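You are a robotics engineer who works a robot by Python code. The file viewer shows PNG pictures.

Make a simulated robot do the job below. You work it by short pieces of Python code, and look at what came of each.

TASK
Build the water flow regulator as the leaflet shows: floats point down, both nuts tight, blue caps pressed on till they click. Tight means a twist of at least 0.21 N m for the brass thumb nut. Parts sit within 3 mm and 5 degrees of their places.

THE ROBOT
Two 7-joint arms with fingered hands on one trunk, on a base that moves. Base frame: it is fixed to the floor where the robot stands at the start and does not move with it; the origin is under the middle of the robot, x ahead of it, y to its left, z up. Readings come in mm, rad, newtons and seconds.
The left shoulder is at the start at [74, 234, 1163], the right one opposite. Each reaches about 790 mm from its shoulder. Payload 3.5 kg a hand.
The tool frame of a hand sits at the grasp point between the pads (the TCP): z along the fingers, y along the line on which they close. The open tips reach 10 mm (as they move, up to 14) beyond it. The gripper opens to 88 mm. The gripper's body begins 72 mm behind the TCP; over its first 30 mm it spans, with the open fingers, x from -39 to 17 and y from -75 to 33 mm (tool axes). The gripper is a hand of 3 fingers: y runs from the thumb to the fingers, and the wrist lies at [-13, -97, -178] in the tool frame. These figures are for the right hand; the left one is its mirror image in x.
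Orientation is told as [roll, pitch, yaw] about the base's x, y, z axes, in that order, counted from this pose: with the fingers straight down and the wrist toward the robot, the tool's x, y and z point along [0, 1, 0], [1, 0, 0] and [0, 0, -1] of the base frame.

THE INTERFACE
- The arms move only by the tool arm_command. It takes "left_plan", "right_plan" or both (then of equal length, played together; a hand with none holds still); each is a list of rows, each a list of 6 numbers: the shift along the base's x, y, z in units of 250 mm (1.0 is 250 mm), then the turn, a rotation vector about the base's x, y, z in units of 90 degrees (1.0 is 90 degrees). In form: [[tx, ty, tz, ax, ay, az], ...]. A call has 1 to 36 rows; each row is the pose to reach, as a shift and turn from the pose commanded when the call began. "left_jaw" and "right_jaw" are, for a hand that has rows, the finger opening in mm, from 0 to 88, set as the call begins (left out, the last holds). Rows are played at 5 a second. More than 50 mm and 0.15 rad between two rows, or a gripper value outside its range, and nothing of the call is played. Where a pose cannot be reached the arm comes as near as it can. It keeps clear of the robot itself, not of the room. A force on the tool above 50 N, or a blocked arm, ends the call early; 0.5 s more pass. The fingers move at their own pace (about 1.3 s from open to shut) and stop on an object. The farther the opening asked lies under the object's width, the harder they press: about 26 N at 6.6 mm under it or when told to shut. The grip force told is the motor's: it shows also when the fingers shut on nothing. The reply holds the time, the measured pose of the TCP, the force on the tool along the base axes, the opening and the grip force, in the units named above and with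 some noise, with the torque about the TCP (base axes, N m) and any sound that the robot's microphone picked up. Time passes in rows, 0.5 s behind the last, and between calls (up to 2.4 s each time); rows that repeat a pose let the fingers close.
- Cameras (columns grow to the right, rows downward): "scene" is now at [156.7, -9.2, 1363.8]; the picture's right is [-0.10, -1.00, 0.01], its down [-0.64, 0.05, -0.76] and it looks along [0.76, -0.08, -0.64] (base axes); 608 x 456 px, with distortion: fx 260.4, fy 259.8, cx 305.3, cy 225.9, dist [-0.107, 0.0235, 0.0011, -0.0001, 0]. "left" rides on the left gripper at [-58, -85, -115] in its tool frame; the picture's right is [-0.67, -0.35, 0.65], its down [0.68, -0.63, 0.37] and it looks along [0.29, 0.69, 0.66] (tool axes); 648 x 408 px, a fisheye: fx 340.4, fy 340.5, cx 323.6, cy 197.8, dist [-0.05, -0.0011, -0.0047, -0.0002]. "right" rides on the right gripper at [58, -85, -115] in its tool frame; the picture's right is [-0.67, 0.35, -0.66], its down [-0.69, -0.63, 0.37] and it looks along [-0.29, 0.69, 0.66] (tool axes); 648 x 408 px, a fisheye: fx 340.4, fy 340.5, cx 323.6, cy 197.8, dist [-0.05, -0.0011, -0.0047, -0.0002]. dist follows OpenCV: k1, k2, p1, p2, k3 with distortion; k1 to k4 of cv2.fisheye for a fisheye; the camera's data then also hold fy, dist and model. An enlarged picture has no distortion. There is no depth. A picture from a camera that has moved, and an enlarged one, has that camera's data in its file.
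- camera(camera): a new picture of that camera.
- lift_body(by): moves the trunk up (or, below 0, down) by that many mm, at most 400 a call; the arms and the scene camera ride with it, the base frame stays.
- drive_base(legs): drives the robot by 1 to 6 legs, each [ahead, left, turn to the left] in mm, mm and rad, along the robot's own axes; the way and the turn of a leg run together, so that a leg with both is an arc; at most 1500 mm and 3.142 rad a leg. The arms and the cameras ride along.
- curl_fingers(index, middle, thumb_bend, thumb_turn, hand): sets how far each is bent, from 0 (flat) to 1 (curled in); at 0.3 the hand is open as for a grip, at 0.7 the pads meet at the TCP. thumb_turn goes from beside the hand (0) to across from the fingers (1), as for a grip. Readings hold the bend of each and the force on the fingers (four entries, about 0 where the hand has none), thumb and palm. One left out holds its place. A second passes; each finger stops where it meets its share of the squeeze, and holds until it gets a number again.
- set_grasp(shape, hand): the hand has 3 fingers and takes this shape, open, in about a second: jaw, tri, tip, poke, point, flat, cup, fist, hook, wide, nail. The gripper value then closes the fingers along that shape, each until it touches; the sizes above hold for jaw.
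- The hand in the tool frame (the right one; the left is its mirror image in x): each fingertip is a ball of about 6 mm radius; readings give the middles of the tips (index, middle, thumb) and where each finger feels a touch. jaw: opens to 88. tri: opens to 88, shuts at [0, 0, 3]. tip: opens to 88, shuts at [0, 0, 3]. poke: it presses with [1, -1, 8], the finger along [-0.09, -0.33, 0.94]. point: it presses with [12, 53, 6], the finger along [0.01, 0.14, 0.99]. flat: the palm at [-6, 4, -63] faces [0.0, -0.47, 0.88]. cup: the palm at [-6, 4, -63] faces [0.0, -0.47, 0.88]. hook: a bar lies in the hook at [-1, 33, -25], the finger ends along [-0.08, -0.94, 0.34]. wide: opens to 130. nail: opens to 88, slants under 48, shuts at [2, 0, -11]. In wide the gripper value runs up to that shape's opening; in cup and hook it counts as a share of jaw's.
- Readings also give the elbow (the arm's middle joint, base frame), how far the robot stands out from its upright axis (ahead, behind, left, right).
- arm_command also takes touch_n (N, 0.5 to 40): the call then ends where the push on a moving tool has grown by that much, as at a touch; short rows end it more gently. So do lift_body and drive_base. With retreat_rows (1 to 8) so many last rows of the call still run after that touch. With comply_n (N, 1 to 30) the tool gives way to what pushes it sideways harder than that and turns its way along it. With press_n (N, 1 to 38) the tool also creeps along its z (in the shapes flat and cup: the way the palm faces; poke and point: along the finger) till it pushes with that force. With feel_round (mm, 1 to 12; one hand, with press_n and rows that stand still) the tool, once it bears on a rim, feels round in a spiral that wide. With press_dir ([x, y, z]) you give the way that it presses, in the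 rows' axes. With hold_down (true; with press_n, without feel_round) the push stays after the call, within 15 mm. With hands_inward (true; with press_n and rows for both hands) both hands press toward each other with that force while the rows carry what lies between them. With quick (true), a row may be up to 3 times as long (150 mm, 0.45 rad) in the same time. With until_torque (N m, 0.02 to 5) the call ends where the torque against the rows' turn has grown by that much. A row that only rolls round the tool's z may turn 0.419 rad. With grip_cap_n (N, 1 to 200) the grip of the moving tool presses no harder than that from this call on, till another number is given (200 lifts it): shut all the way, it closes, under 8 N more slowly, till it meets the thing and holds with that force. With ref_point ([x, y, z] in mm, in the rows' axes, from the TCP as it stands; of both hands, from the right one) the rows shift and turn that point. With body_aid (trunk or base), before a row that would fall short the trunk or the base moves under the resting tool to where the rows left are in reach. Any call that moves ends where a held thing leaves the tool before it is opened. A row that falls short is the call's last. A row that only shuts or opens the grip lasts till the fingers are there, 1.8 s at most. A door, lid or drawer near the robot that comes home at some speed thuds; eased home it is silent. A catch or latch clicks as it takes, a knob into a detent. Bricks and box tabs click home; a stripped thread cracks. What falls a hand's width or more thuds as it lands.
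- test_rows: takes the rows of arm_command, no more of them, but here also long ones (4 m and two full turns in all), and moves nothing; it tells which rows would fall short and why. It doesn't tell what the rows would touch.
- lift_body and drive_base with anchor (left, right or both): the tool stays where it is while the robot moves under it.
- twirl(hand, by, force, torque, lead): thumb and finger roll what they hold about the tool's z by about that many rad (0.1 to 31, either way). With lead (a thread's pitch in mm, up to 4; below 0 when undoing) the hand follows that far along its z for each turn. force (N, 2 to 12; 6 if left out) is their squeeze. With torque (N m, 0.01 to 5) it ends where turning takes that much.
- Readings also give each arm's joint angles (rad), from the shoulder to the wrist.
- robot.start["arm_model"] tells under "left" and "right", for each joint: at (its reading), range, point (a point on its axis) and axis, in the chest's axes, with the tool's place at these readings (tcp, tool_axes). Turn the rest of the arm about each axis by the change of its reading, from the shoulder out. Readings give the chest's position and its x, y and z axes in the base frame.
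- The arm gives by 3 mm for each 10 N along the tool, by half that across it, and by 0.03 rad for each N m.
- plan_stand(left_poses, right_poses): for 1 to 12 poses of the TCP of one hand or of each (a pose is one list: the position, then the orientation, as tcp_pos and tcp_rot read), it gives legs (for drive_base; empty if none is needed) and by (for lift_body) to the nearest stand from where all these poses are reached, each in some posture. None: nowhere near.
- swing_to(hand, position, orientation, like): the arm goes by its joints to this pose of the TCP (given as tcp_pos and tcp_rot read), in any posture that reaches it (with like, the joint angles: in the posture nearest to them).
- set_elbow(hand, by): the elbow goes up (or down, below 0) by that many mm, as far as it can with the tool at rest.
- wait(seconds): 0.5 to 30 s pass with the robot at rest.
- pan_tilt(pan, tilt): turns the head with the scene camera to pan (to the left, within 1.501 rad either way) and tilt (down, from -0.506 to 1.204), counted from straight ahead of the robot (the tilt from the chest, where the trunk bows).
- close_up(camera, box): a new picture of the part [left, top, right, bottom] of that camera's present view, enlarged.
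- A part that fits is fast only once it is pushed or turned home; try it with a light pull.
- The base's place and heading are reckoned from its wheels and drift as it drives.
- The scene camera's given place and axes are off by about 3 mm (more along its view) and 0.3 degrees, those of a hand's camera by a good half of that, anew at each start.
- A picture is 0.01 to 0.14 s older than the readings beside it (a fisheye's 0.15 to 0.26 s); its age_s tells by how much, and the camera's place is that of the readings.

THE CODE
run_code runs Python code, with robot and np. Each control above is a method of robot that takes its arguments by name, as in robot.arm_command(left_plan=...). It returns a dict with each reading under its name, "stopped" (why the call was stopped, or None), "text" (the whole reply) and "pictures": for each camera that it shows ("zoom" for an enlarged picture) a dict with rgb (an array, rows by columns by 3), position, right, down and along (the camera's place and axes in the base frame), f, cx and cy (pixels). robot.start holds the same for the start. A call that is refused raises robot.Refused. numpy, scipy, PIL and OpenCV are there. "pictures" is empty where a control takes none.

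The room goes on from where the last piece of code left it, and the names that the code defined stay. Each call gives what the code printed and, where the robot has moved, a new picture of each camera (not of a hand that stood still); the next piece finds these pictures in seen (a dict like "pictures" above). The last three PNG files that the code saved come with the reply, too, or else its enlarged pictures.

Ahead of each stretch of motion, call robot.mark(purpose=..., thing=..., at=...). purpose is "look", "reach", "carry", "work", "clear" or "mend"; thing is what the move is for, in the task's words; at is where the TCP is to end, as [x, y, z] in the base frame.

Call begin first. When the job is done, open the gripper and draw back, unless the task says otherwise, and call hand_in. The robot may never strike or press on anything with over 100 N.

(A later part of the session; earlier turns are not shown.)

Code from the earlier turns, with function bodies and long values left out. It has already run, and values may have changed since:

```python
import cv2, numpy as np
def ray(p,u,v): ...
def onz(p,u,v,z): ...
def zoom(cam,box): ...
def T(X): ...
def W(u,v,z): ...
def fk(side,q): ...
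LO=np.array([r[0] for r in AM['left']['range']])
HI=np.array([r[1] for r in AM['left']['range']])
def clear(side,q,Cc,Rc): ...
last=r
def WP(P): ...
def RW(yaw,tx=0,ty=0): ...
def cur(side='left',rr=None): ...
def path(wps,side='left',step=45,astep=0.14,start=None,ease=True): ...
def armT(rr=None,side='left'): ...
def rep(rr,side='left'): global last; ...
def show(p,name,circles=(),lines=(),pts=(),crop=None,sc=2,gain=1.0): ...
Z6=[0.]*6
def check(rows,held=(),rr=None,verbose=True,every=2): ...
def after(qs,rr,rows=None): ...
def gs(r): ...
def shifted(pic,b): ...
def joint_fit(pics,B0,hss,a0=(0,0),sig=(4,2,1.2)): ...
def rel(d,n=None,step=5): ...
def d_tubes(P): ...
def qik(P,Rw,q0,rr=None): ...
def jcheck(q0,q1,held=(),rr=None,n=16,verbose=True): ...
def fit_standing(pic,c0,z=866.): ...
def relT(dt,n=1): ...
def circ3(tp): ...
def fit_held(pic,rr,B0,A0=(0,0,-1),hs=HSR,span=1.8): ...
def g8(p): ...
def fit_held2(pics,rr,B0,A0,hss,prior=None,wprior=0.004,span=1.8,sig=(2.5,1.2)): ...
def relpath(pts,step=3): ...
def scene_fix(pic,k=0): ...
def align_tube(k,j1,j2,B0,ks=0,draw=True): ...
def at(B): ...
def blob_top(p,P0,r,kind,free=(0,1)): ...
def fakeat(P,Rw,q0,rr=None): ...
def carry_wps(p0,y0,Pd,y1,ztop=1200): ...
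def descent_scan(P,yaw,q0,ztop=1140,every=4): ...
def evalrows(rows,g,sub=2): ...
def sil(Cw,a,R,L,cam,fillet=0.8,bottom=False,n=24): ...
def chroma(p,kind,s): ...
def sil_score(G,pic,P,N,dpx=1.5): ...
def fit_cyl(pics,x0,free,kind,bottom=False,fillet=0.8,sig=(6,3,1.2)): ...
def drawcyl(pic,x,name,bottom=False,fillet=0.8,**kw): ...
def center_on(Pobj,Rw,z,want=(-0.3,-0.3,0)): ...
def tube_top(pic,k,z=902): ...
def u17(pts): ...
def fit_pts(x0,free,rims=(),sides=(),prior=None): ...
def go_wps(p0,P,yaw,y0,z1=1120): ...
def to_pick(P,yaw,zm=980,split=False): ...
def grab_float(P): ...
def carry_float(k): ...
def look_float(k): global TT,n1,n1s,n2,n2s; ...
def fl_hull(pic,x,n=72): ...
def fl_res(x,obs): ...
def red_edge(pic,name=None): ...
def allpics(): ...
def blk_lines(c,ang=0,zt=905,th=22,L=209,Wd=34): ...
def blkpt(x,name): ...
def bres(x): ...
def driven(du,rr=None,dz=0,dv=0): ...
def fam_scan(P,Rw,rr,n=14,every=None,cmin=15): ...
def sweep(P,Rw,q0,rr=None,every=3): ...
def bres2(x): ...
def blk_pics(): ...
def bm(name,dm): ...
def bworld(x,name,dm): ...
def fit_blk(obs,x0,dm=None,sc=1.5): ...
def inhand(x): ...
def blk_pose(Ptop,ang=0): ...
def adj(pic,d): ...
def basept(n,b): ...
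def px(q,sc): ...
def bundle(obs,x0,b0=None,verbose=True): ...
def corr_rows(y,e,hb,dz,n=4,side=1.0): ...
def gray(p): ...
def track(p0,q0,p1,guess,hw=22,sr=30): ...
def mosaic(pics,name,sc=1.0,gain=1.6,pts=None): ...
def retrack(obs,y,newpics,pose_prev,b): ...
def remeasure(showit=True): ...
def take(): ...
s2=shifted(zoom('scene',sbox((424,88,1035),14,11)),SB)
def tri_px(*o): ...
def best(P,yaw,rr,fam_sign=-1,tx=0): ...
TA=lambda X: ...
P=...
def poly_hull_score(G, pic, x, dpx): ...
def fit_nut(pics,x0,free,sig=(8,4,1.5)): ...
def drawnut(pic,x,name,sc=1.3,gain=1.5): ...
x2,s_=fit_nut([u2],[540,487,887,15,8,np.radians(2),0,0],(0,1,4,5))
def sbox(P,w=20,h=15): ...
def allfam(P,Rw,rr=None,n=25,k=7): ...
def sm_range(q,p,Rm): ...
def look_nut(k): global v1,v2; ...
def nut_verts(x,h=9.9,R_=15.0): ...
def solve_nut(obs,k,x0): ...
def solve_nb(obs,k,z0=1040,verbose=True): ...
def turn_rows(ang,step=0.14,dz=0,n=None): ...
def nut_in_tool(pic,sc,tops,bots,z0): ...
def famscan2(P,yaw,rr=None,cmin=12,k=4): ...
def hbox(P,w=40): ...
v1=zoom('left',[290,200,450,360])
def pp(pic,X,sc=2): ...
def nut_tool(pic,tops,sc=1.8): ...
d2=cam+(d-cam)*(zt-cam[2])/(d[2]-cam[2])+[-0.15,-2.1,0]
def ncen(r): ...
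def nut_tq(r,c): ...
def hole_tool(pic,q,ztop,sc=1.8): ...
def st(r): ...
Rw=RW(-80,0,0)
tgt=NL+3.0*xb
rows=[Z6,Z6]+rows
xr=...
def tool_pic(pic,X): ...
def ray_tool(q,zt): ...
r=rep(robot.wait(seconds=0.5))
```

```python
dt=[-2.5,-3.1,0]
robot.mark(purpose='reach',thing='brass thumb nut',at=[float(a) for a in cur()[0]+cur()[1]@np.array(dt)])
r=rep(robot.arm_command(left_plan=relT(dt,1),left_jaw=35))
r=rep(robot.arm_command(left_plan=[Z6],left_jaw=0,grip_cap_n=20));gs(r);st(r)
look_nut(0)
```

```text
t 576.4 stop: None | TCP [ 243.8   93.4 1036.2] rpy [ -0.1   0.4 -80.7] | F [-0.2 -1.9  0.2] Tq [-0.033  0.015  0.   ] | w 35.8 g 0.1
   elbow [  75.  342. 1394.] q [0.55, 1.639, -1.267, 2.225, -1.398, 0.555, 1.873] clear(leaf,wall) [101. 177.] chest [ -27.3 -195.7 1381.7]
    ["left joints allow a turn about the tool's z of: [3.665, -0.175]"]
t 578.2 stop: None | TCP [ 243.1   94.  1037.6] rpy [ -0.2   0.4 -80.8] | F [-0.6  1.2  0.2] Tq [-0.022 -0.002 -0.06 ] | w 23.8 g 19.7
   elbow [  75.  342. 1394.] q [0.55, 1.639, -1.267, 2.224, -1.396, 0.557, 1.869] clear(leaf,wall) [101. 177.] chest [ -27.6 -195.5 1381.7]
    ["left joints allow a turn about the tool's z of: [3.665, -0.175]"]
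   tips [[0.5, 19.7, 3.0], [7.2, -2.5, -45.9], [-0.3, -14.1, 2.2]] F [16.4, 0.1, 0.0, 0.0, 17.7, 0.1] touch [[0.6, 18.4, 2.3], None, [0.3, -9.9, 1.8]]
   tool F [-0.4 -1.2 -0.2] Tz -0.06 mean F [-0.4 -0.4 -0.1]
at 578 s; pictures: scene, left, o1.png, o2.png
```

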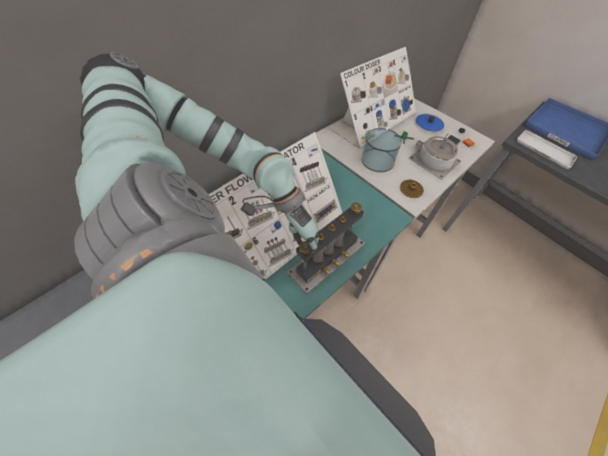

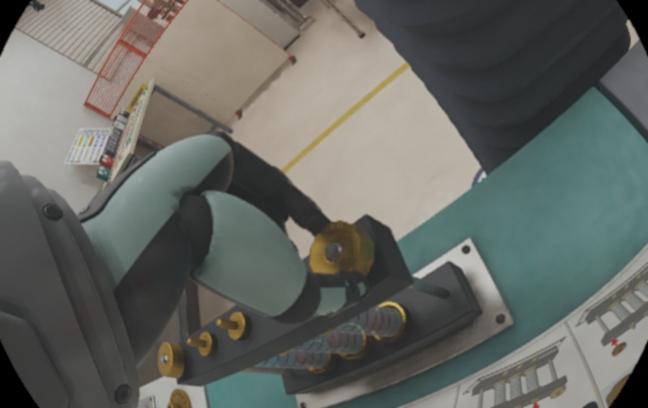

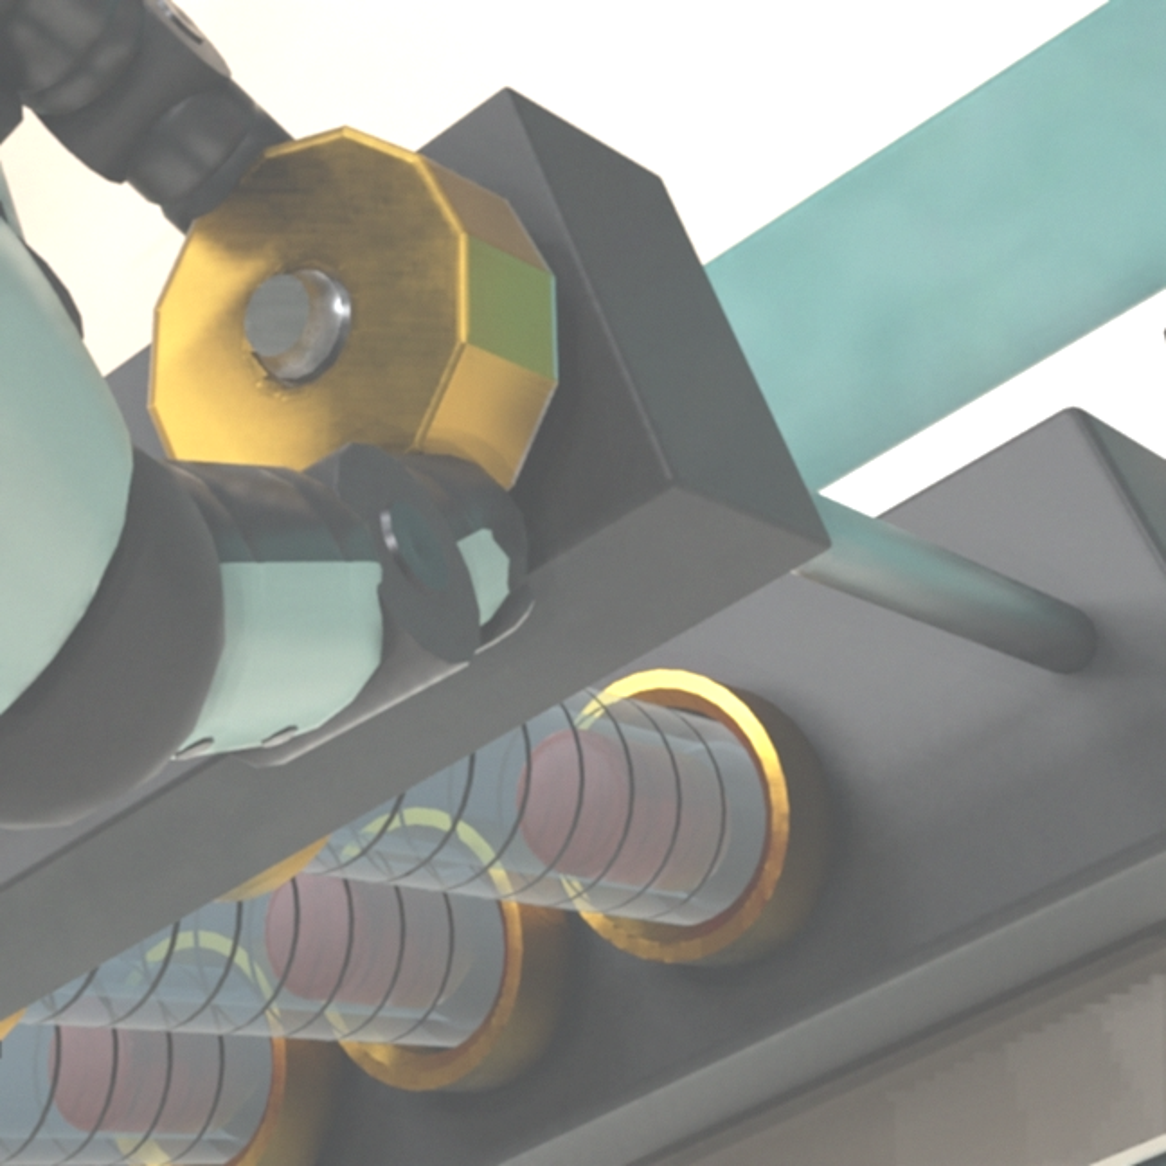

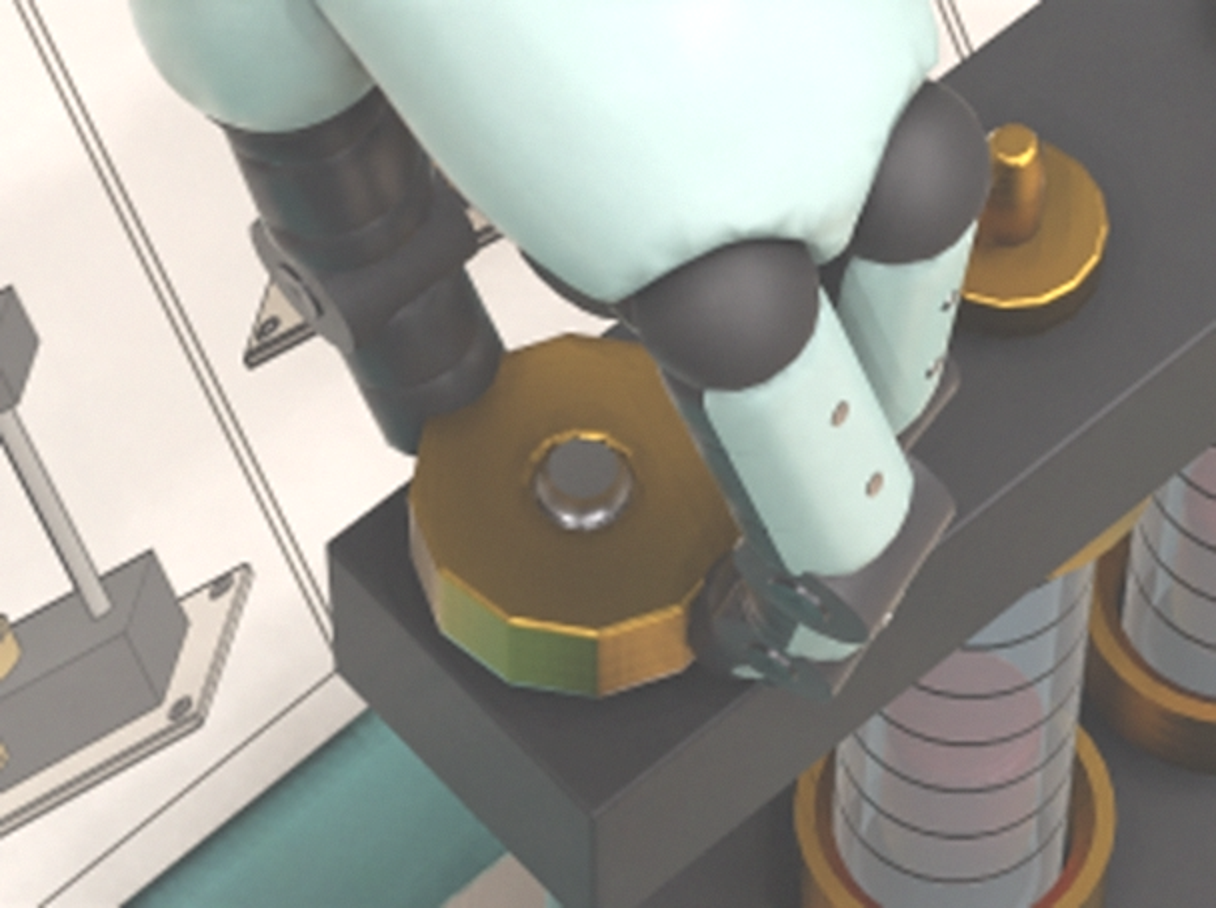

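```python
robot.mark(purpose='work',thing='brass thumb nut',at=[float(a) for a in cur()[0]])
def tighten(ang,c,dx,step=0.045,ut=0.32):
    rp=[float(a) for a in cur()[1]@np.r_[c,0]]
    rows=turn_rows(ang,step=step);d=cur()[1]@np.array([dx,0,0])/250
    for i,x in enumerate(rows):
        f=(i+1)/len(rows);x[0]+=float(d[0]*f);x[1]+=float(d[1]*f)
    r=rep(robot.arm_command(left_plan=rows,until_torque=ut,ref_point=rp));gs(r);st(r);return r
r=tighten(0.27,(-0.3,3.0),1.8,ut=0.34)
look_nut(0)
```

```text
t 580.1 stop: None | TCP [ 244.5   93.8 1037.7] rpy [ -0.2   0.1 -95.7] | F [1.  1.1 0.3] Tq [-0.015 -0.033  0.15 ] | w 23.3 g 20.3
   elbow [  89.  339. 1385.] q [0.593, 1.583, -1.248, 2.152, -1.349, 0.792, 1.529] clear(leaf,wall) [ 92. 179.] chest [ -24.8 -195.  1381.5]
    ["left joints allow a turn about the tool's z of: [3.491, -0.349]"]
   tips [[1.4, 20.7, 3.4], [7.1, -2.2, -49.3], [-4.2, -13.0, 1.6]] F [17.4, 0.0, 0.0, 0.1, 18.1, 0.1] touch [[0.9, 18.0, 3.3], None, [-3.7, -10.1, 2.5]]
   tool F [ 0.9 -1.2 -0.3] Tz 0.15 mean F None
at 580 s; pictures: scene, left, o1.png, o2.png
```

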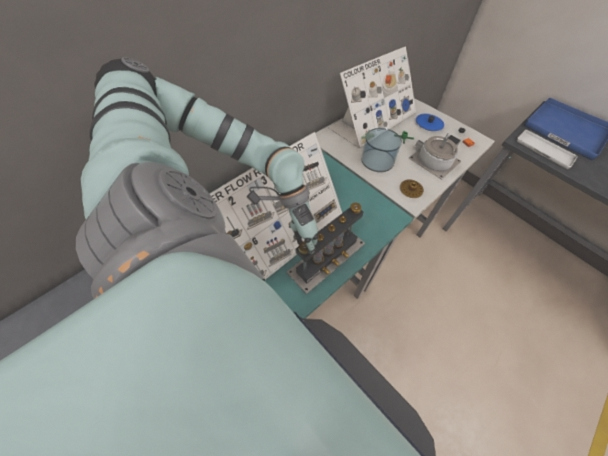

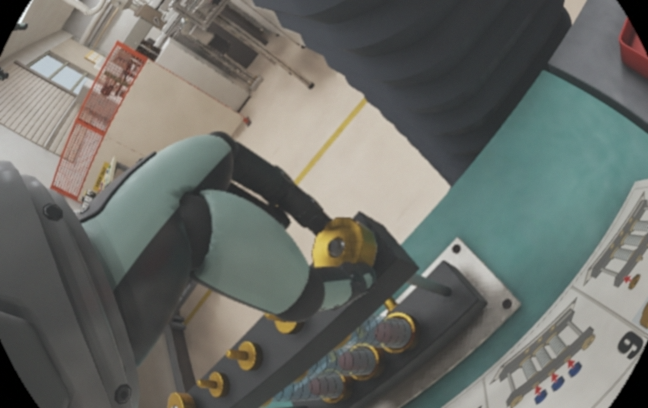

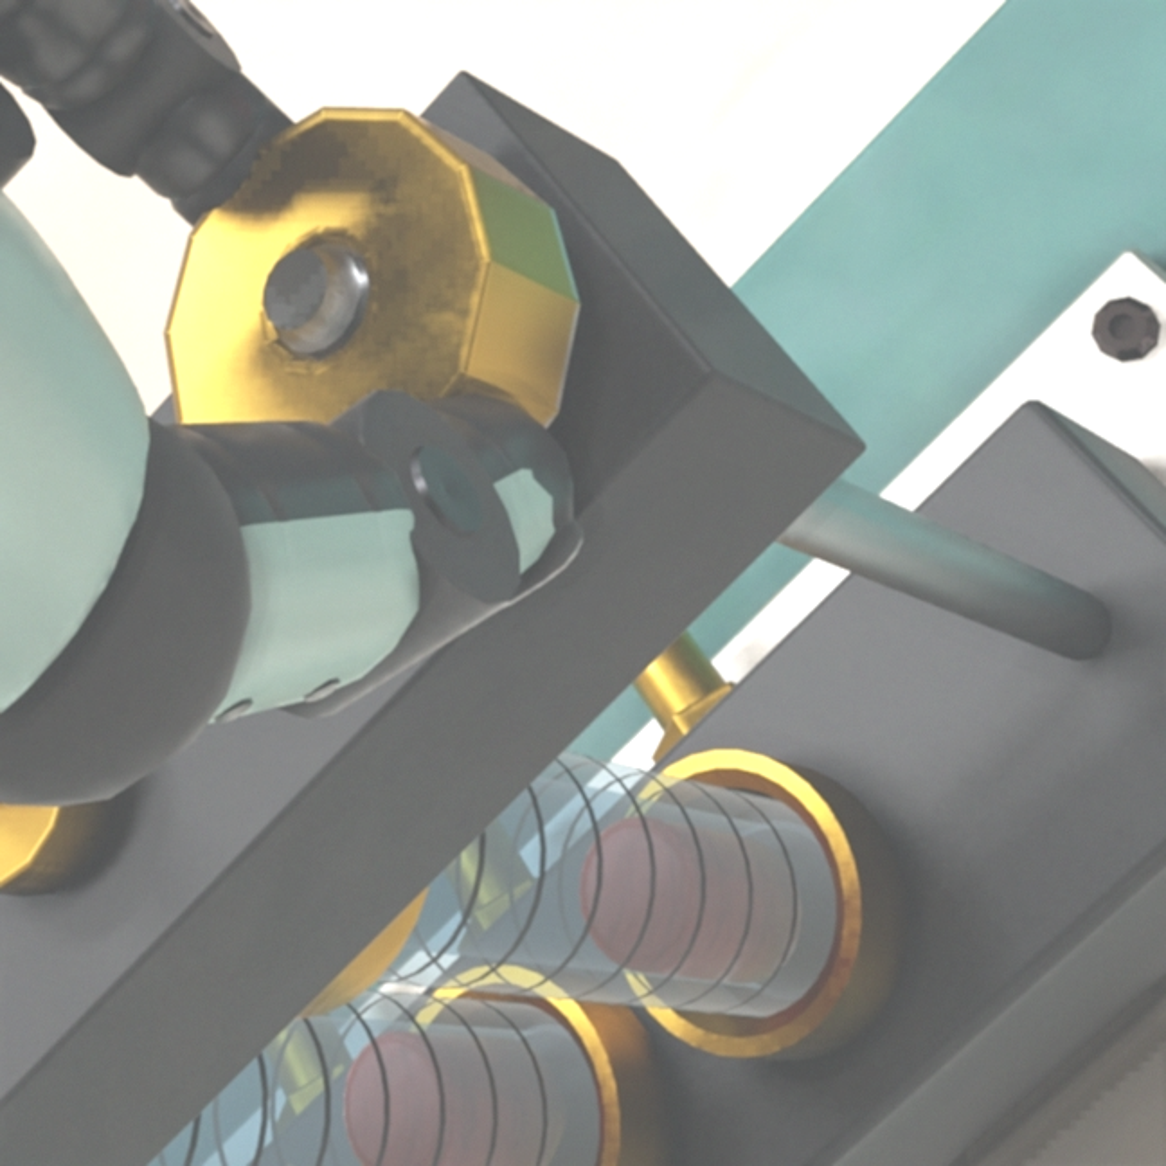

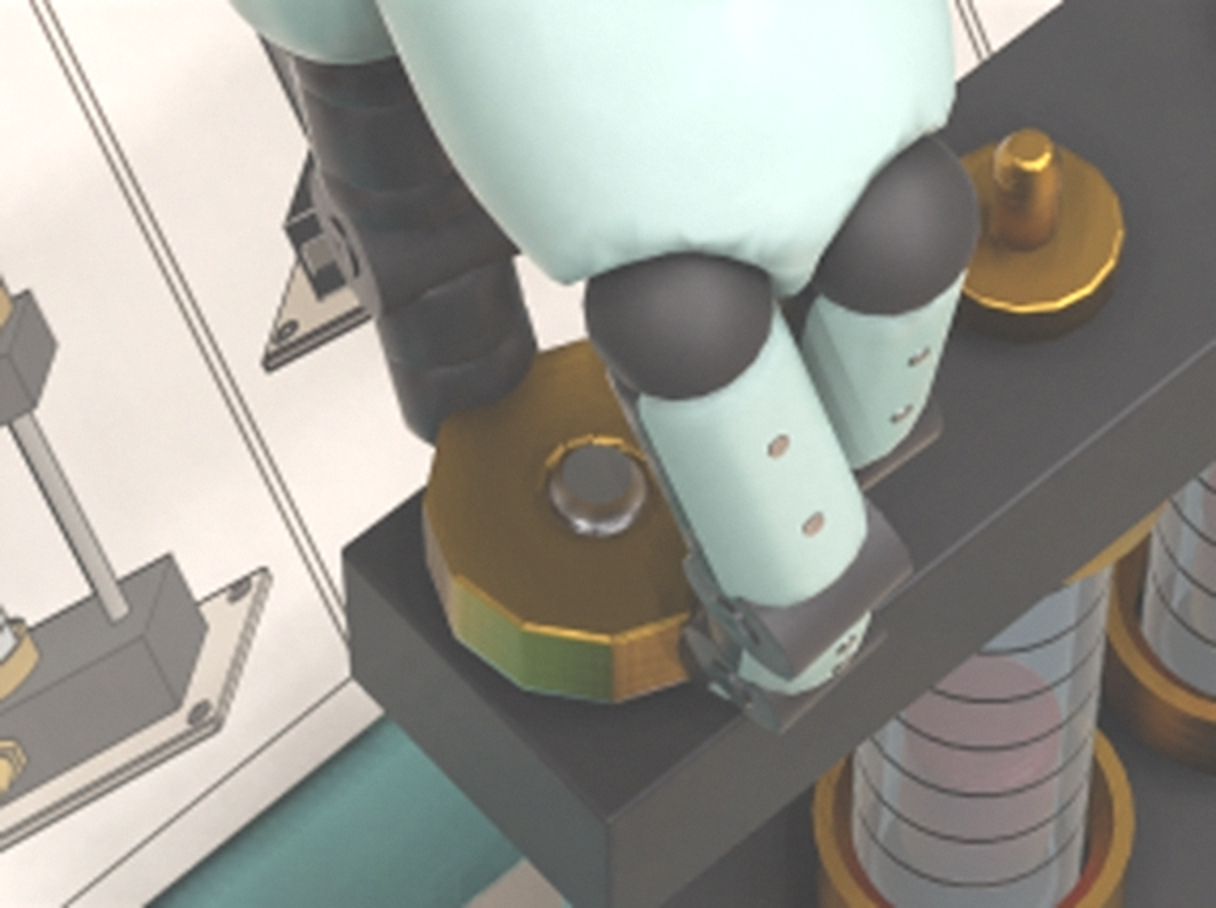

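```python
r=tighten(0.27,(-2.0,3.7),0.5,ut=0.17)
look_nut(0)
```

```text
t 581.6 stop: stopped in row 4 (left hand): the torque grew by the amount asked; the commanded pose is now the measured one | TCP [ 247.4   94.3 1036.9] rpy [  -0.1    0.  -102.4] | F [-0.7  0.5  1. ] Tq [-0.02  -0.024  0.29 ] | w 23.9 g 19.6
   elbow [  98.  338. 1381.] q [0.627, 1.548, -1.251, 2.119, -1.365, 0.897, 1.414] clear(leaf,wall) [ 88. 181.] chest [ -26.5 -195.2 1381.5]
    ["left joints allow a turn about the tool's z of: [3.316, -0.524]", 'stopped in row 4 (left hand): the torque grew by the amount asked; the commanded pose is now the measured one']
   tips [[-2.6, 21.6, 3.1], [7.1, -2.2, -49.3], [-3.8, -14.3, 2.1]] F [20.2, 0.0, 0.1, 0.0, 21.0, 0.1] touch [[-3.2, 18.5, 3.8], None, [-4.3, -9.6, 2.9]]
   tool F [-0.8 -0.4 -1. ] Tz 0.29 mean F None
at 582 s; pictures: scene, left, o1.png, o2.png
```

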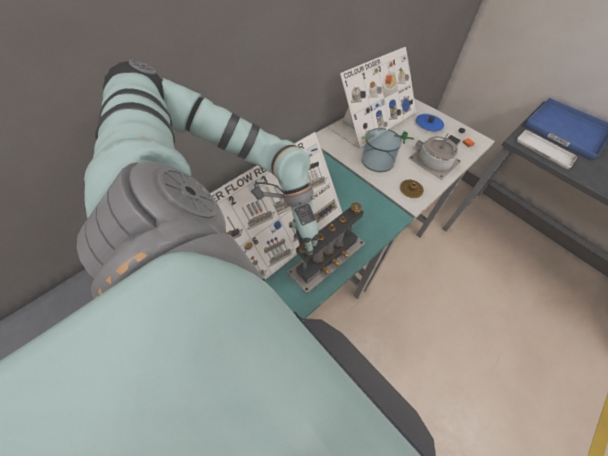

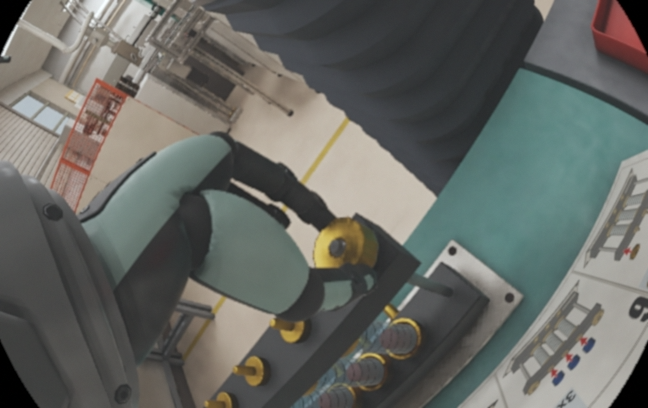

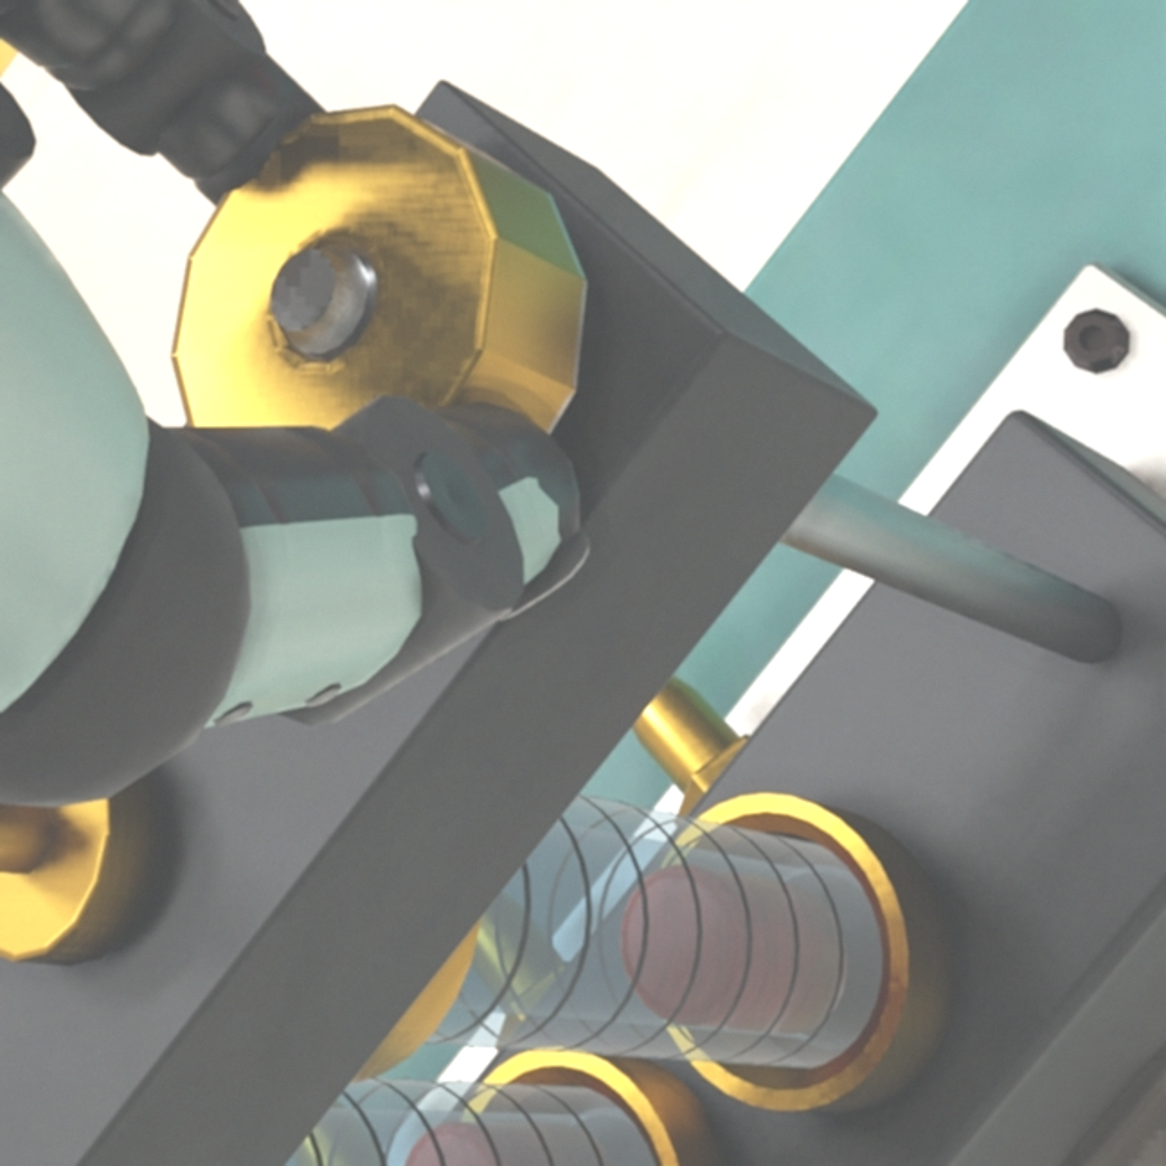

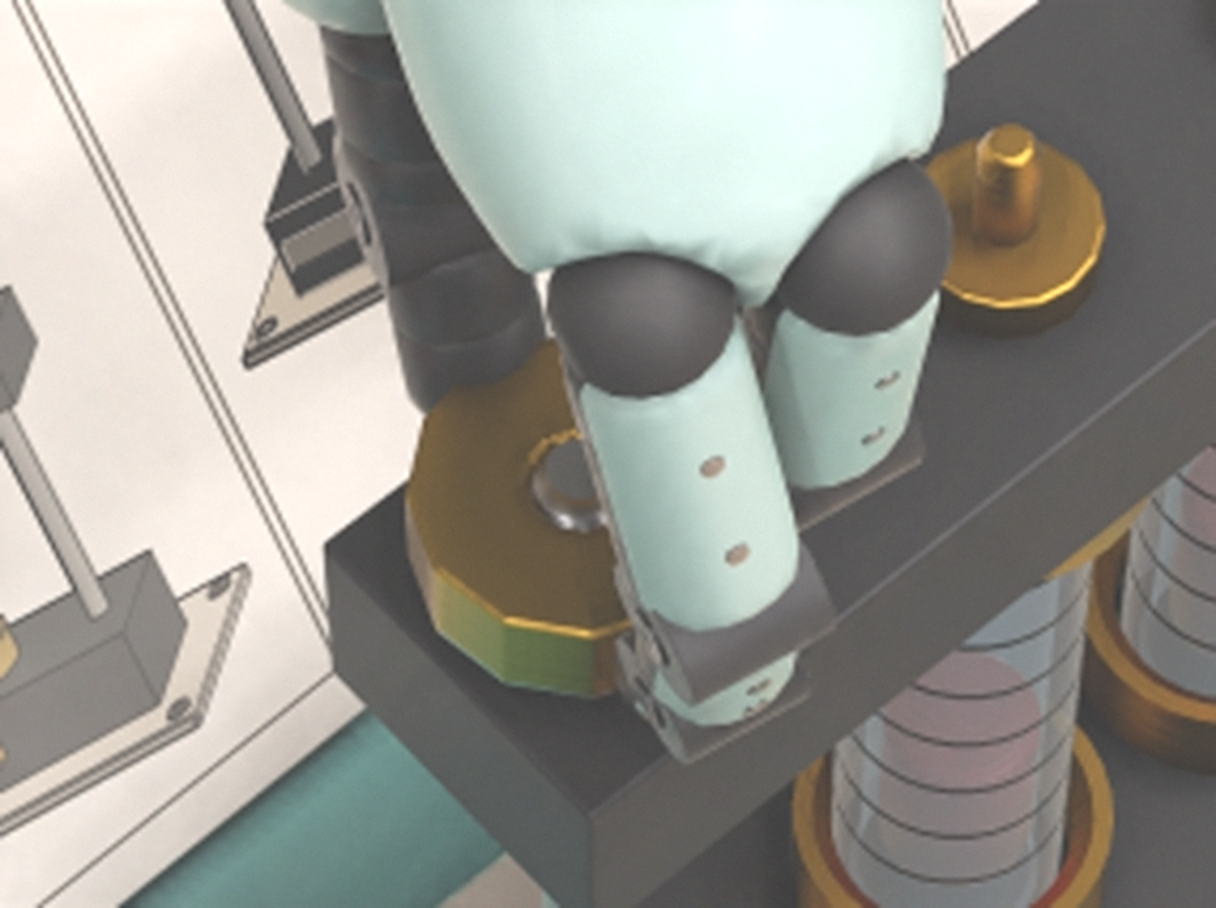

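```python
import io,contextlib
c1=(182,445,889);c2=(153,488,889);c3=(540,414,889)
p0=T(cur()[0])
def trial(rr,wps,held=(),step=45,astep=0.14,show_=False,every=2):
    rows=path(wps,start=cur('left',rr),step=step,astep=astep)
    if show_: qs=check(rows,held,rr,True,every)
    else:
        with contextlib.redirect_stdout(io.StringIO()): qs=check(rows,held,rr,False)
    Cc,Rc=armT(rr);cl=[clear('left',q,Cc,Rc) for q in qs];m=[np.minimum(q-LO,HI-q).min() for q in qs]
    pe=Cc+Rc@fk('left',qs[-1])[0];err=np.linalg.norm(pe-np.array(wps[-1][0]))
    return dict(rows=rows,n=len(rows),leaf=round(min(c[0] for c in cl)),wall=round(min(c[1] for c in cl)),lim=round(min(m),2),err=round(err),q=qs[-1].round(2),elb=(Cc+Rc@fk('left',qs[-1])[2][3]).round(0),dq=np.abs(np.diff(np.array(qs),axis=0)).max().round(2),after=after(qs,rr,rows))
def brief(d): return {k:v for k,v in d.items() if k not in('rows','after')}
for ya in (-30,-20,-10,0):
  for ymid in (-100,-85,-70):
    wps=[(p0+[0,2,30],None),((245,150,1135),RW(-100)),((235,270,1182),RW(ymid)),((205,390,1170),RW((ymid+ya)/2+5)),((184,443,1090),RW(ya)),((182,445,970),RW(ya)),((182,445,882),RW(ya))]
    print(ya,ymid,brief(trial(last,wps)))
```

```text
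-30 -100 {'n': 21, 'leaf': 72, 'wall': 29, 'lim': np.float64(0.31), 'err': 4, 'q': array([ 0.31,  1.32, -1.79,  0.79,  0.37,  1.09,  0.39]), 'elb': array([  60.,  329., 1289.]), 'dq': np.float64(0.19)}
-30 -85 {'n': 19, 'leaf': 72, 'wall': 29, 'lim': np.float64(0.31), 'err': 4, 'q': array([ 0.33,  1.32, -1.83,  0.79,  0.4 ,  1.1 ,  0.38]), 'elb': array([  62.,  329., 1289.]), 'dq': np.float64(0.19)}
-30 -70 {'n': 18, 'leaf': 72, 'wall': 29, 'lim': np.float64(0.31), 'err': 4, 'q': array([ 0.35,  1.32, -1.89,  0.79,  0.43,  1.11,  0.36]), 'elb': array([  65.,  328., 1289.]), 'dq': np.float64(0.19)}
-20 -100 {'n': 22, 'leaf': 74, 'wall': 44, 'lim': np.float64(0.31), 'err': 4, 'q': array([ 0.35,  1.37, -1.87,  0.92,  0.61,  0.97,  0.4 ]), 'elb': array([  61.,  334., 1303.]), 'dq': np.float64(0.19)}
-20 -85 {'n': 20, 'leaf': 74, 'wall': 44, 'lim': np.float64(0.31), 'err': 4, 'q': array([ 0.37,  1.37, -1.92,  0.92,  0.64,  0.98,  0.38]), 'elb': array([  64.,  333., 1303.]), 'dq': np.float64(0.19)}
-20 -70 {'n': 19, 'leaf': 73, 'wall': 44, 'lim': np.float64(0.31), 'err': 4, 'q': array([ 0.39,  1.36, -1.97,  0.92,  0.68,  0.99,  0.36]), 'elb': array([  67.,  332., 1303.]), 'dq': np.float64(0.2)}
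-10 -100 {'n': 23, 'leaf': 64, 'wall': 56, 'lim': np.float64(0.31), 'err': 4, 'q': array([ 0.41,  1.4 , -1.98,  1.04,  0.89,  0.87,  0.36]), 'elb': array([  65.,  336., 1315.]), 'dq': np.float64(0.21)}
-10 -85 {'n': 21, 'leaf': 64, 'wall': 59, 'lim': np.float64(0.31), 'err': 4, 'q': array([ 0.43,  1.39, -2.03,  1.04,  0.91,  0.89,  0.35]), 'elb': array([  69.,  335., 1315.]), 'dq': np.float64(0.22)}
-10 -70 {'n': 20, 'leaf': 64, 'wall': 59, 'lim': np.float64(0.31), 'err': 4, 'q': array([ 0.47,  1.39, -2.09,  1.04,  0.95,  0.91,  0.33]), 'elb': array([  74.,  334., 1314.]), 'dq': np.float64(0.24)}
0 -100 {'n': 25, 'leaf': 46, 'wall': 64, 'lim': np.float64(0.31), 'err': 4, 'q': array([ 0.51,  1.41, -2.14,  1.14,  1.19,  0.83,  0.29]), 'elb': array([  77.,  335., 1323.]), 'dq': np.float64(0.26)}
0 -85 {'n': 22, 'leaf': 46, 'wall': 72, 'lim': np.float64(0.31), 'err': 4, 'q': array([ 0.54,  1.4 , -2.21,  1.14,  1.22,  0.86,  0.27]), 'elb': array([  83.,  334., 1323.]), 'dq': np.float64(0.29)}
0 -70 {'n': 22, 'leaf': 46, 'wall': 76, 'lim': np.float64(0.23), 'err': 4, 'q': array([ 0.58,  1.38, -2.28,  1.14,  1.25,  0.89,  0.26]), 'elb': array([  89.,  332., 1322.]), 'dq': np.float64(0.32)}
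at 582 s; pictures: none, as the robot has not moved
```

```python
wps=[(p0+[0,1,28],None),((245,150,1135),RW(-100)),((235,270,1182),RW(-85)),((205,390,1170),RW(-45)),((184,443,1090),RW(-15)),((182,445,985),RW(-15))]
d=trial(last,wps,show_=True,every=3);print(brief(d))
rows=[Z6]+[[0,0,6/250,0,0,0]]+d['rows']
robot.mark(purpose='reach',thing='blue cap',at=[float(a) for a in WP((182,445,884))])
r=rep(robot.arm_command(left_plan=rows,left_jaw=44,grip_cap_n=200));gs(r)
v1=zoom('left',hbox(c1,60));show(v1,'o1',sc=1.5,gain=1.3)
```

```text
0 [ 244.   93. 1061.] elb [  89.  339. 1394.] [ 0.65  1.6  -1.23  2.16 -1.34  0.93  1.42] leaf,wall,rod,held [ 98. 180.  43.  -9.] lim 0.35
3 [ 240.  180. 1156.] elb [  25.  331. 1484.] [ 0.68  1.96 -1.15  2.11 -1.    1.17  1.04] leaf,wall,rod,held [100. 188. 146. 100.] lim 0.4
6 [ 227.  299. 1184.] elb [  -9.  315. 1519.] [ 0.65  2.14 -1.3   1.83 -0.74  1.29  0.78] leaf,wall,rod,held [ 87. 135. 238.  34.] lim 0.43
9 [ 209.  368. 1177.] elb [ -20.  310. 1526.] [ 0.63  2.19 -1.48  1.69 -0.47  1.16  0.82] leaf,wall,rod,held [ 85.  78. 292.  55.] lim 0.38
12 [ 192.  416. 1152.] elb [ -24.  311. 1522.] [ 0.63  2.19 -1.65  1.64 -0.15  0.94  0.92] leaf,wall,rod,held [ 99.  56. 330.  86.] lim 0.38
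15 [ 180.  443. 1054.] elb [   9.  336. 1468.] [ 0.68  1.96 -1.95  1.52  0.38  0.75  0.68] leaf,wall,rod,held [ 90.  52. 336. 110.] lim 0.61
17 [179. 443. 987.] elb [  41.  345. 1415.] [ 0.58  1.74 -1.99  1.37  0.62  0.81  0.46] leaf,wall,rod,held [ 74.  51. 333. 105.] lim 0.57
rows 18 worst leaf,wall,rod/held,limit [73.53 51.39 -8.86  0.31]
{'n': 18, 'leaf': 74, 'wall': 51, 'lim': np.float64(0.31), 'err': 4, 'q': array([ 0.58,  1.74, -1.99,  1.37,  0.62,  0.81,  0.46]), 'elb': array([  41.,  345., 1415.]), 'dq': np.float64(0.21)}
t 587.1 stop: None | TCP [179.9 442.8 987.5] rpy [  0.1   0.2 -15.5] | F [-0.8  0.2  0.5] Tq [-0.022 -0.002  0.02 ] | w 44.3 g 0.0
   elbow [  38.  345. 1414.] q [0.529, 1.754, -1.923, 1.368, 0.583, 0.805, 0.489] clear(leaf,wall) [75. 50.] chest [ -27.4 -194.9 1381.3]
    ["left joints allow a turn about the tool's z of: [4.363, -1.222]"]
   tips [[-0.1, 27.6, 2.9], [7.4, -2.8, -40.5], [-1.6, -28.9, 3.0]] F [0.0, 0.0, 0.0, 0.1, 0.1, 0.0] touch None
at 587 s; pictures: scene, left, o1.png
```

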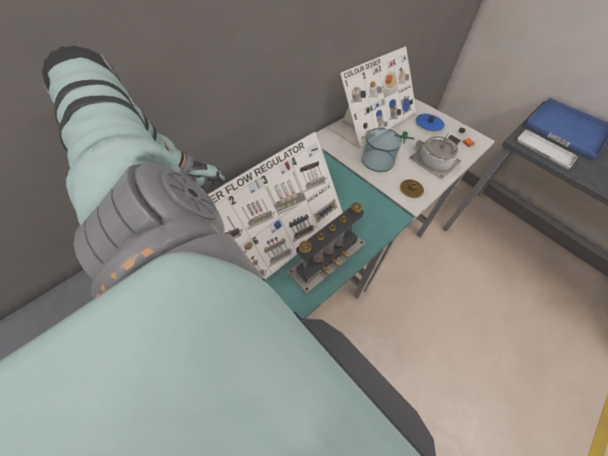

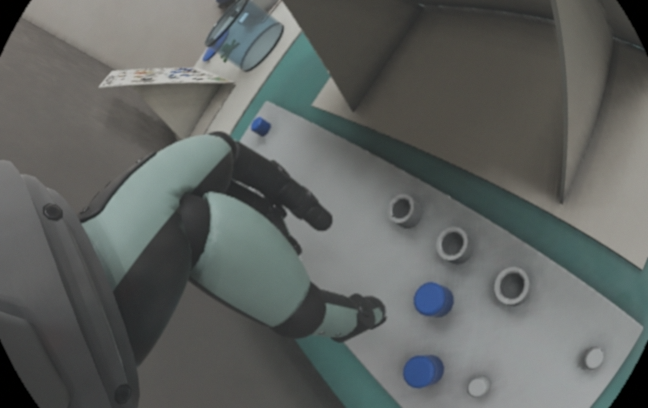

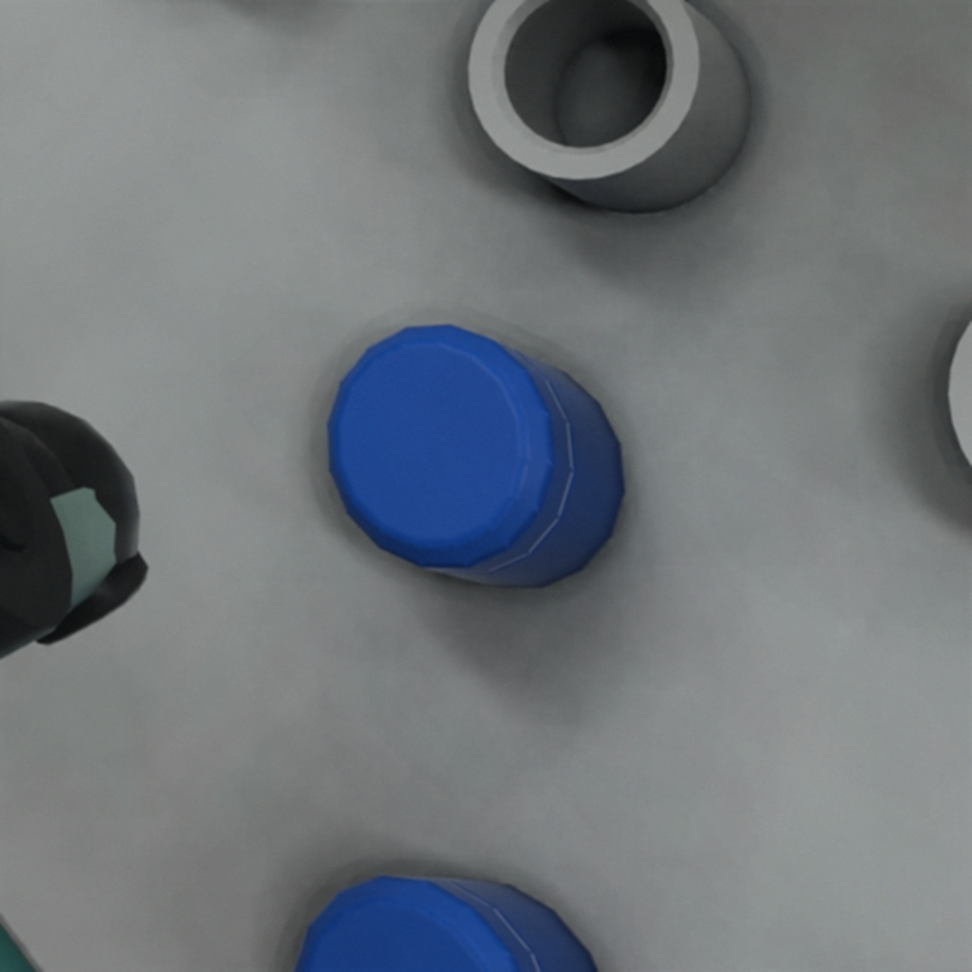

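```python
pA=v1
x,s=fit_cyl([pA],[182,445,889,12,22,0,0],[0,1,3,4],'blue',bottom=True,fillet=1.5);print(x.round(2),s)
drawcyl(pA,x,'o3',bottom=True,fillet=1.5,sc=1.3)
pc2=zoom('left',hbox(c2,45));x2,s2=fit_cyl([pc2],[153,488,889,12,22,0,0],[0,1,3,4],'blue',bottom=True,fillet=1.5);print('c2',x2.round(2),s2)
Rw=RW(-15);P=center_on(x,Rw,922);print(P)
d=trial(last,[(P,Rw)],step=25);print(brief(d))
d2=trial(last,[((P[0],P[1],884),Rw)],step=25);print(brief(d2))
```

```text
[180.   446.11 889.    11.83  19.85   0.     0.  ] 0.32849860880075143
Traceback (most recent call last):
  File "code252", line 4, in <module>
    pc2=zoom('left',hbox(c2,45));x2,s2=fit_cyl([pc2],[153,488,889,12,22,0,0],[0,1,3,4],'blue',bottom=True,fillet=1.5);print('c2',x2.round(2),s2)
  File "code4", line 2, in zoom
    return robot.close_up(camera=cam,box=[int(b) for b in box])['pictures']['zoom']
           ~~~~~~~~~~~~~~^^^^^^^^^^^^^^^^^^^^^^^^^^^^^^^^^^^^^^
Refused: 413 is not a number from 0 to 408
at 587 s; pictures: o3.png
```

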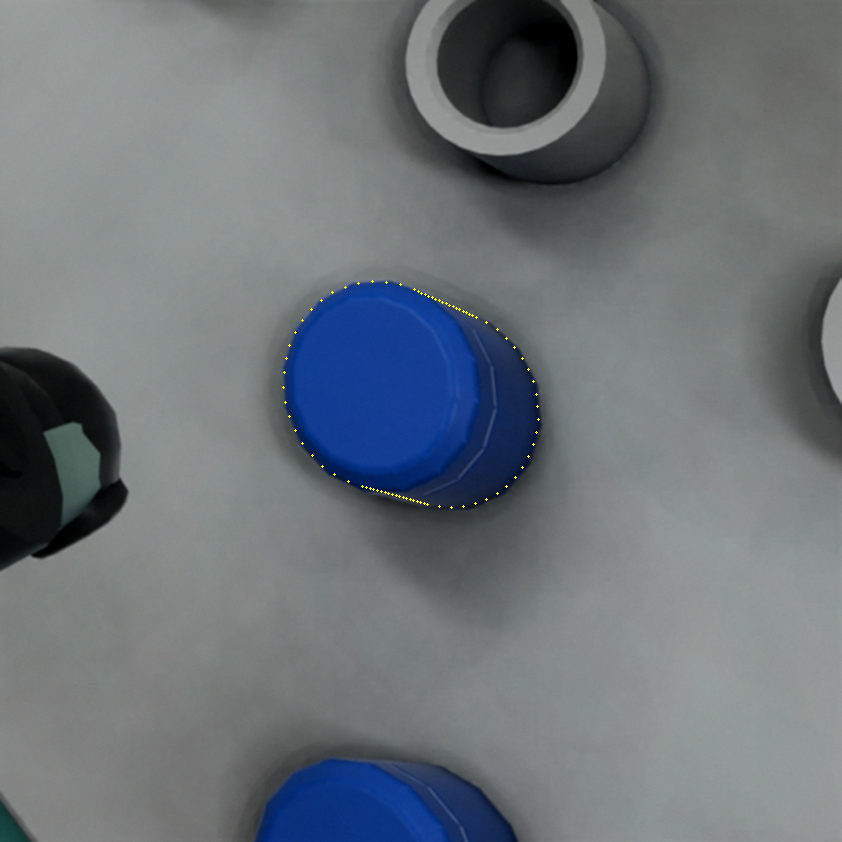

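```python
pc2=zoom('left',[380,330,458,408]);x2,s2=fit_cyl([pc2],[153,488,888,12,20,0,0],[0,1,3,4],'blue',bottom=True,fillet=1.5);print('c2',x2.round(2),s2)
Rw=RW(-15);P=center_on(x,Rw,915);print(P)
d=trial(last,[(P,Rw)],step=25);print(brief(d))
d2=trial(last,[((P[0],P[1],884),Rw)],step=25);print(brief(d2))
r=rep(robot.arm_command(left_plan=d['rows'],left_jaw=40))
pB=zoom('left',hbox(x[:3],55))
xb_,s=fit_cyl([pB],x,[0,1,3,4],'blue',bottom=True,fillet=1.5);print('B',xb_.round(2),s)
xx,s=fit_cyl([pA,pB],x,[0,1,2,3,4],'blue',bottom=True,fillet=1.5);print('AB',xx.round(2),s)
drawcyl(pB,xx,'o3',bottom=True,fillet=1.5,sc=1.3)
```

```text
c2 [150.69 489.65 888.    11.91  19.85   0.     0.  ] 0.3616967452973354
[179.843 447.081 915.   ]
{'n': 4, 'leaf': 76, 'wall': 46, 'lim': np.float64(0.64), 'err': 3, 'q': array([ 0.41,  1.5 , -1.91,  1.1 ,  0.7 ,  0.89,  0.41]), 'elb': array([  56.,  343., 1342.]), 'dq': np.float64(0.09)}
{'n': 6, 'leaf': 75, 'wall': 46, 'lim': np.float64(0.64), 'err': 3, 'q': array([ 0.36,  1.39, -1.9 ,  0.96,  0.71,  0.93,  0.41]), 'elb': array([  60.,  335., 1307.]), 'dq': np.float64(0.1)}
t 588.7 stop: None | TCP [179.8 446.9 915.3] rpy [ -0.2   0.2 -15.1] | F [-0.2  0.8 -0.2] Tq [0.002 0.036 0.05 ] | w 39.1 g 0.2
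   elbow [  63.  342. 1338.] q [0.436, 1.496, -1.963, 1.1, 0.719, 0.909, 0.394] clear(leaf,wall) [79. 46.] chest [ -26.3 -194.8 1381.7]
    ["left joints allow a turn about the tool's z of: [0.873, -1.396]"]
B [179.27 444.23 889.    11.49  20.64   0.     0.  ] 0.2196652778489529
AB [182.93 447.24 882.33  12.19  20.55   0.     0.  ] 0.18446775992281916
at 589 s; pictures: scene, left, o3.png
```

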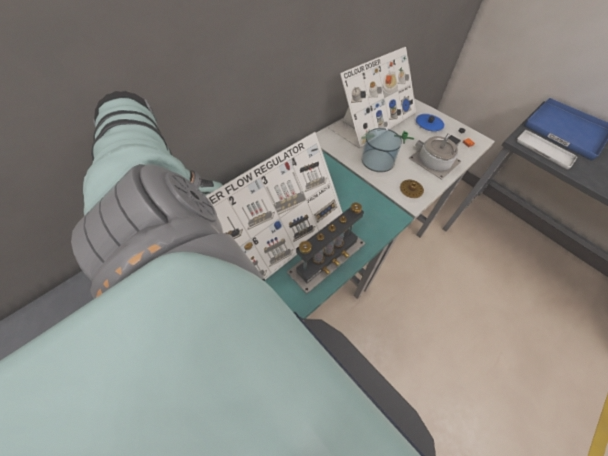

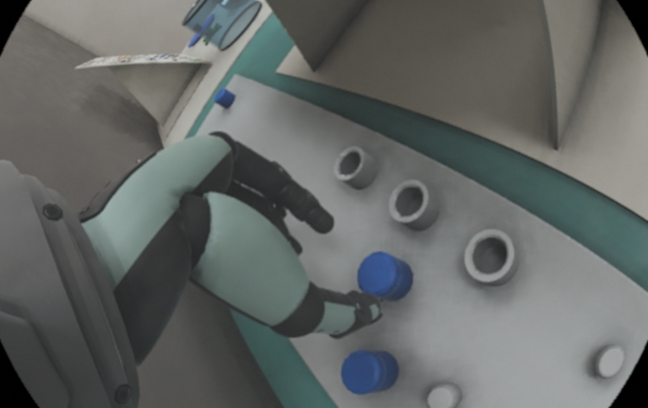

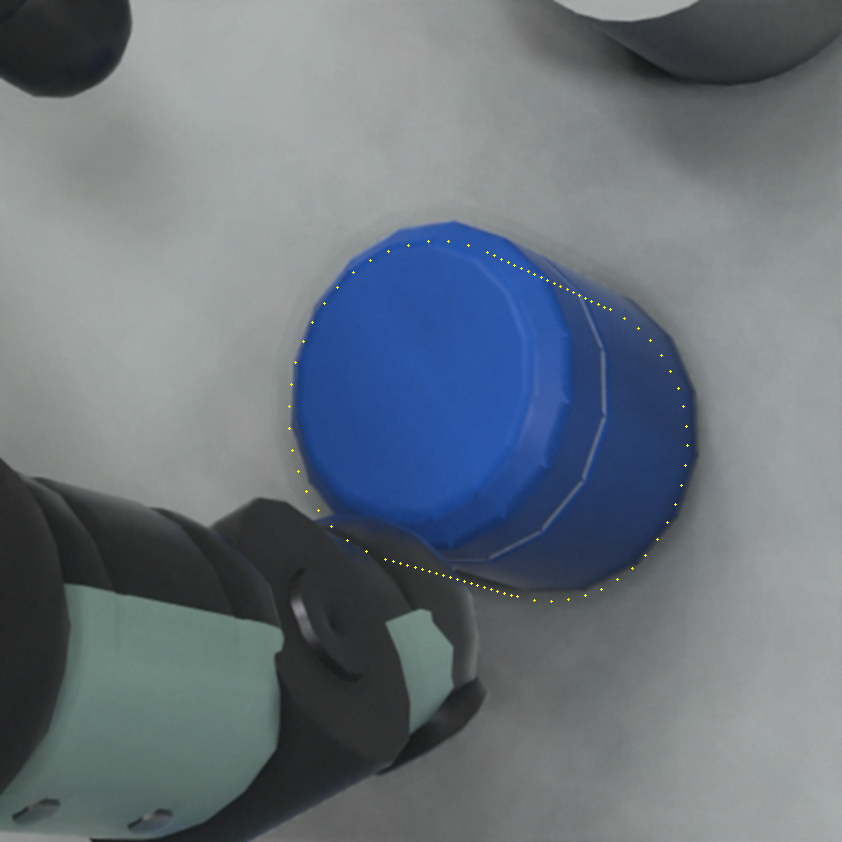

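```python
for R_ in (11.6,11.85):
    xb_,s=fit_cyl([pB],[179.5,444.5,888,R_,20,0,0],[0,1,2,4],'blue',bottom=True,fillet=1.5);print(R_,xb_.round(2),round(s,3),'tool',tool_pic(pB,W(*xb_[:3])).round(1))
drawcyl(pB,xb_,'o3',bottom=True,fillet=1.5,sc=1.3)
print('TCP by picture',T(np.array(pB['position'])-cur()[1]@np.array([-58,-85,-115.])).round(1))
```

```text
11.6 [180.18 444.55 887.63  11.6   20.8    0.     0.  ] 0.22 tool [-0.5 -0.5 28.9]
11.85 [182.25 445.26 884.48  11.85  21.22   0.     0.  ] 0.218 tool [ 0.8  1.4 32. ]
TCP by picture [180.9 445.  916.5]
at 589 s; pictures: o3.png
```

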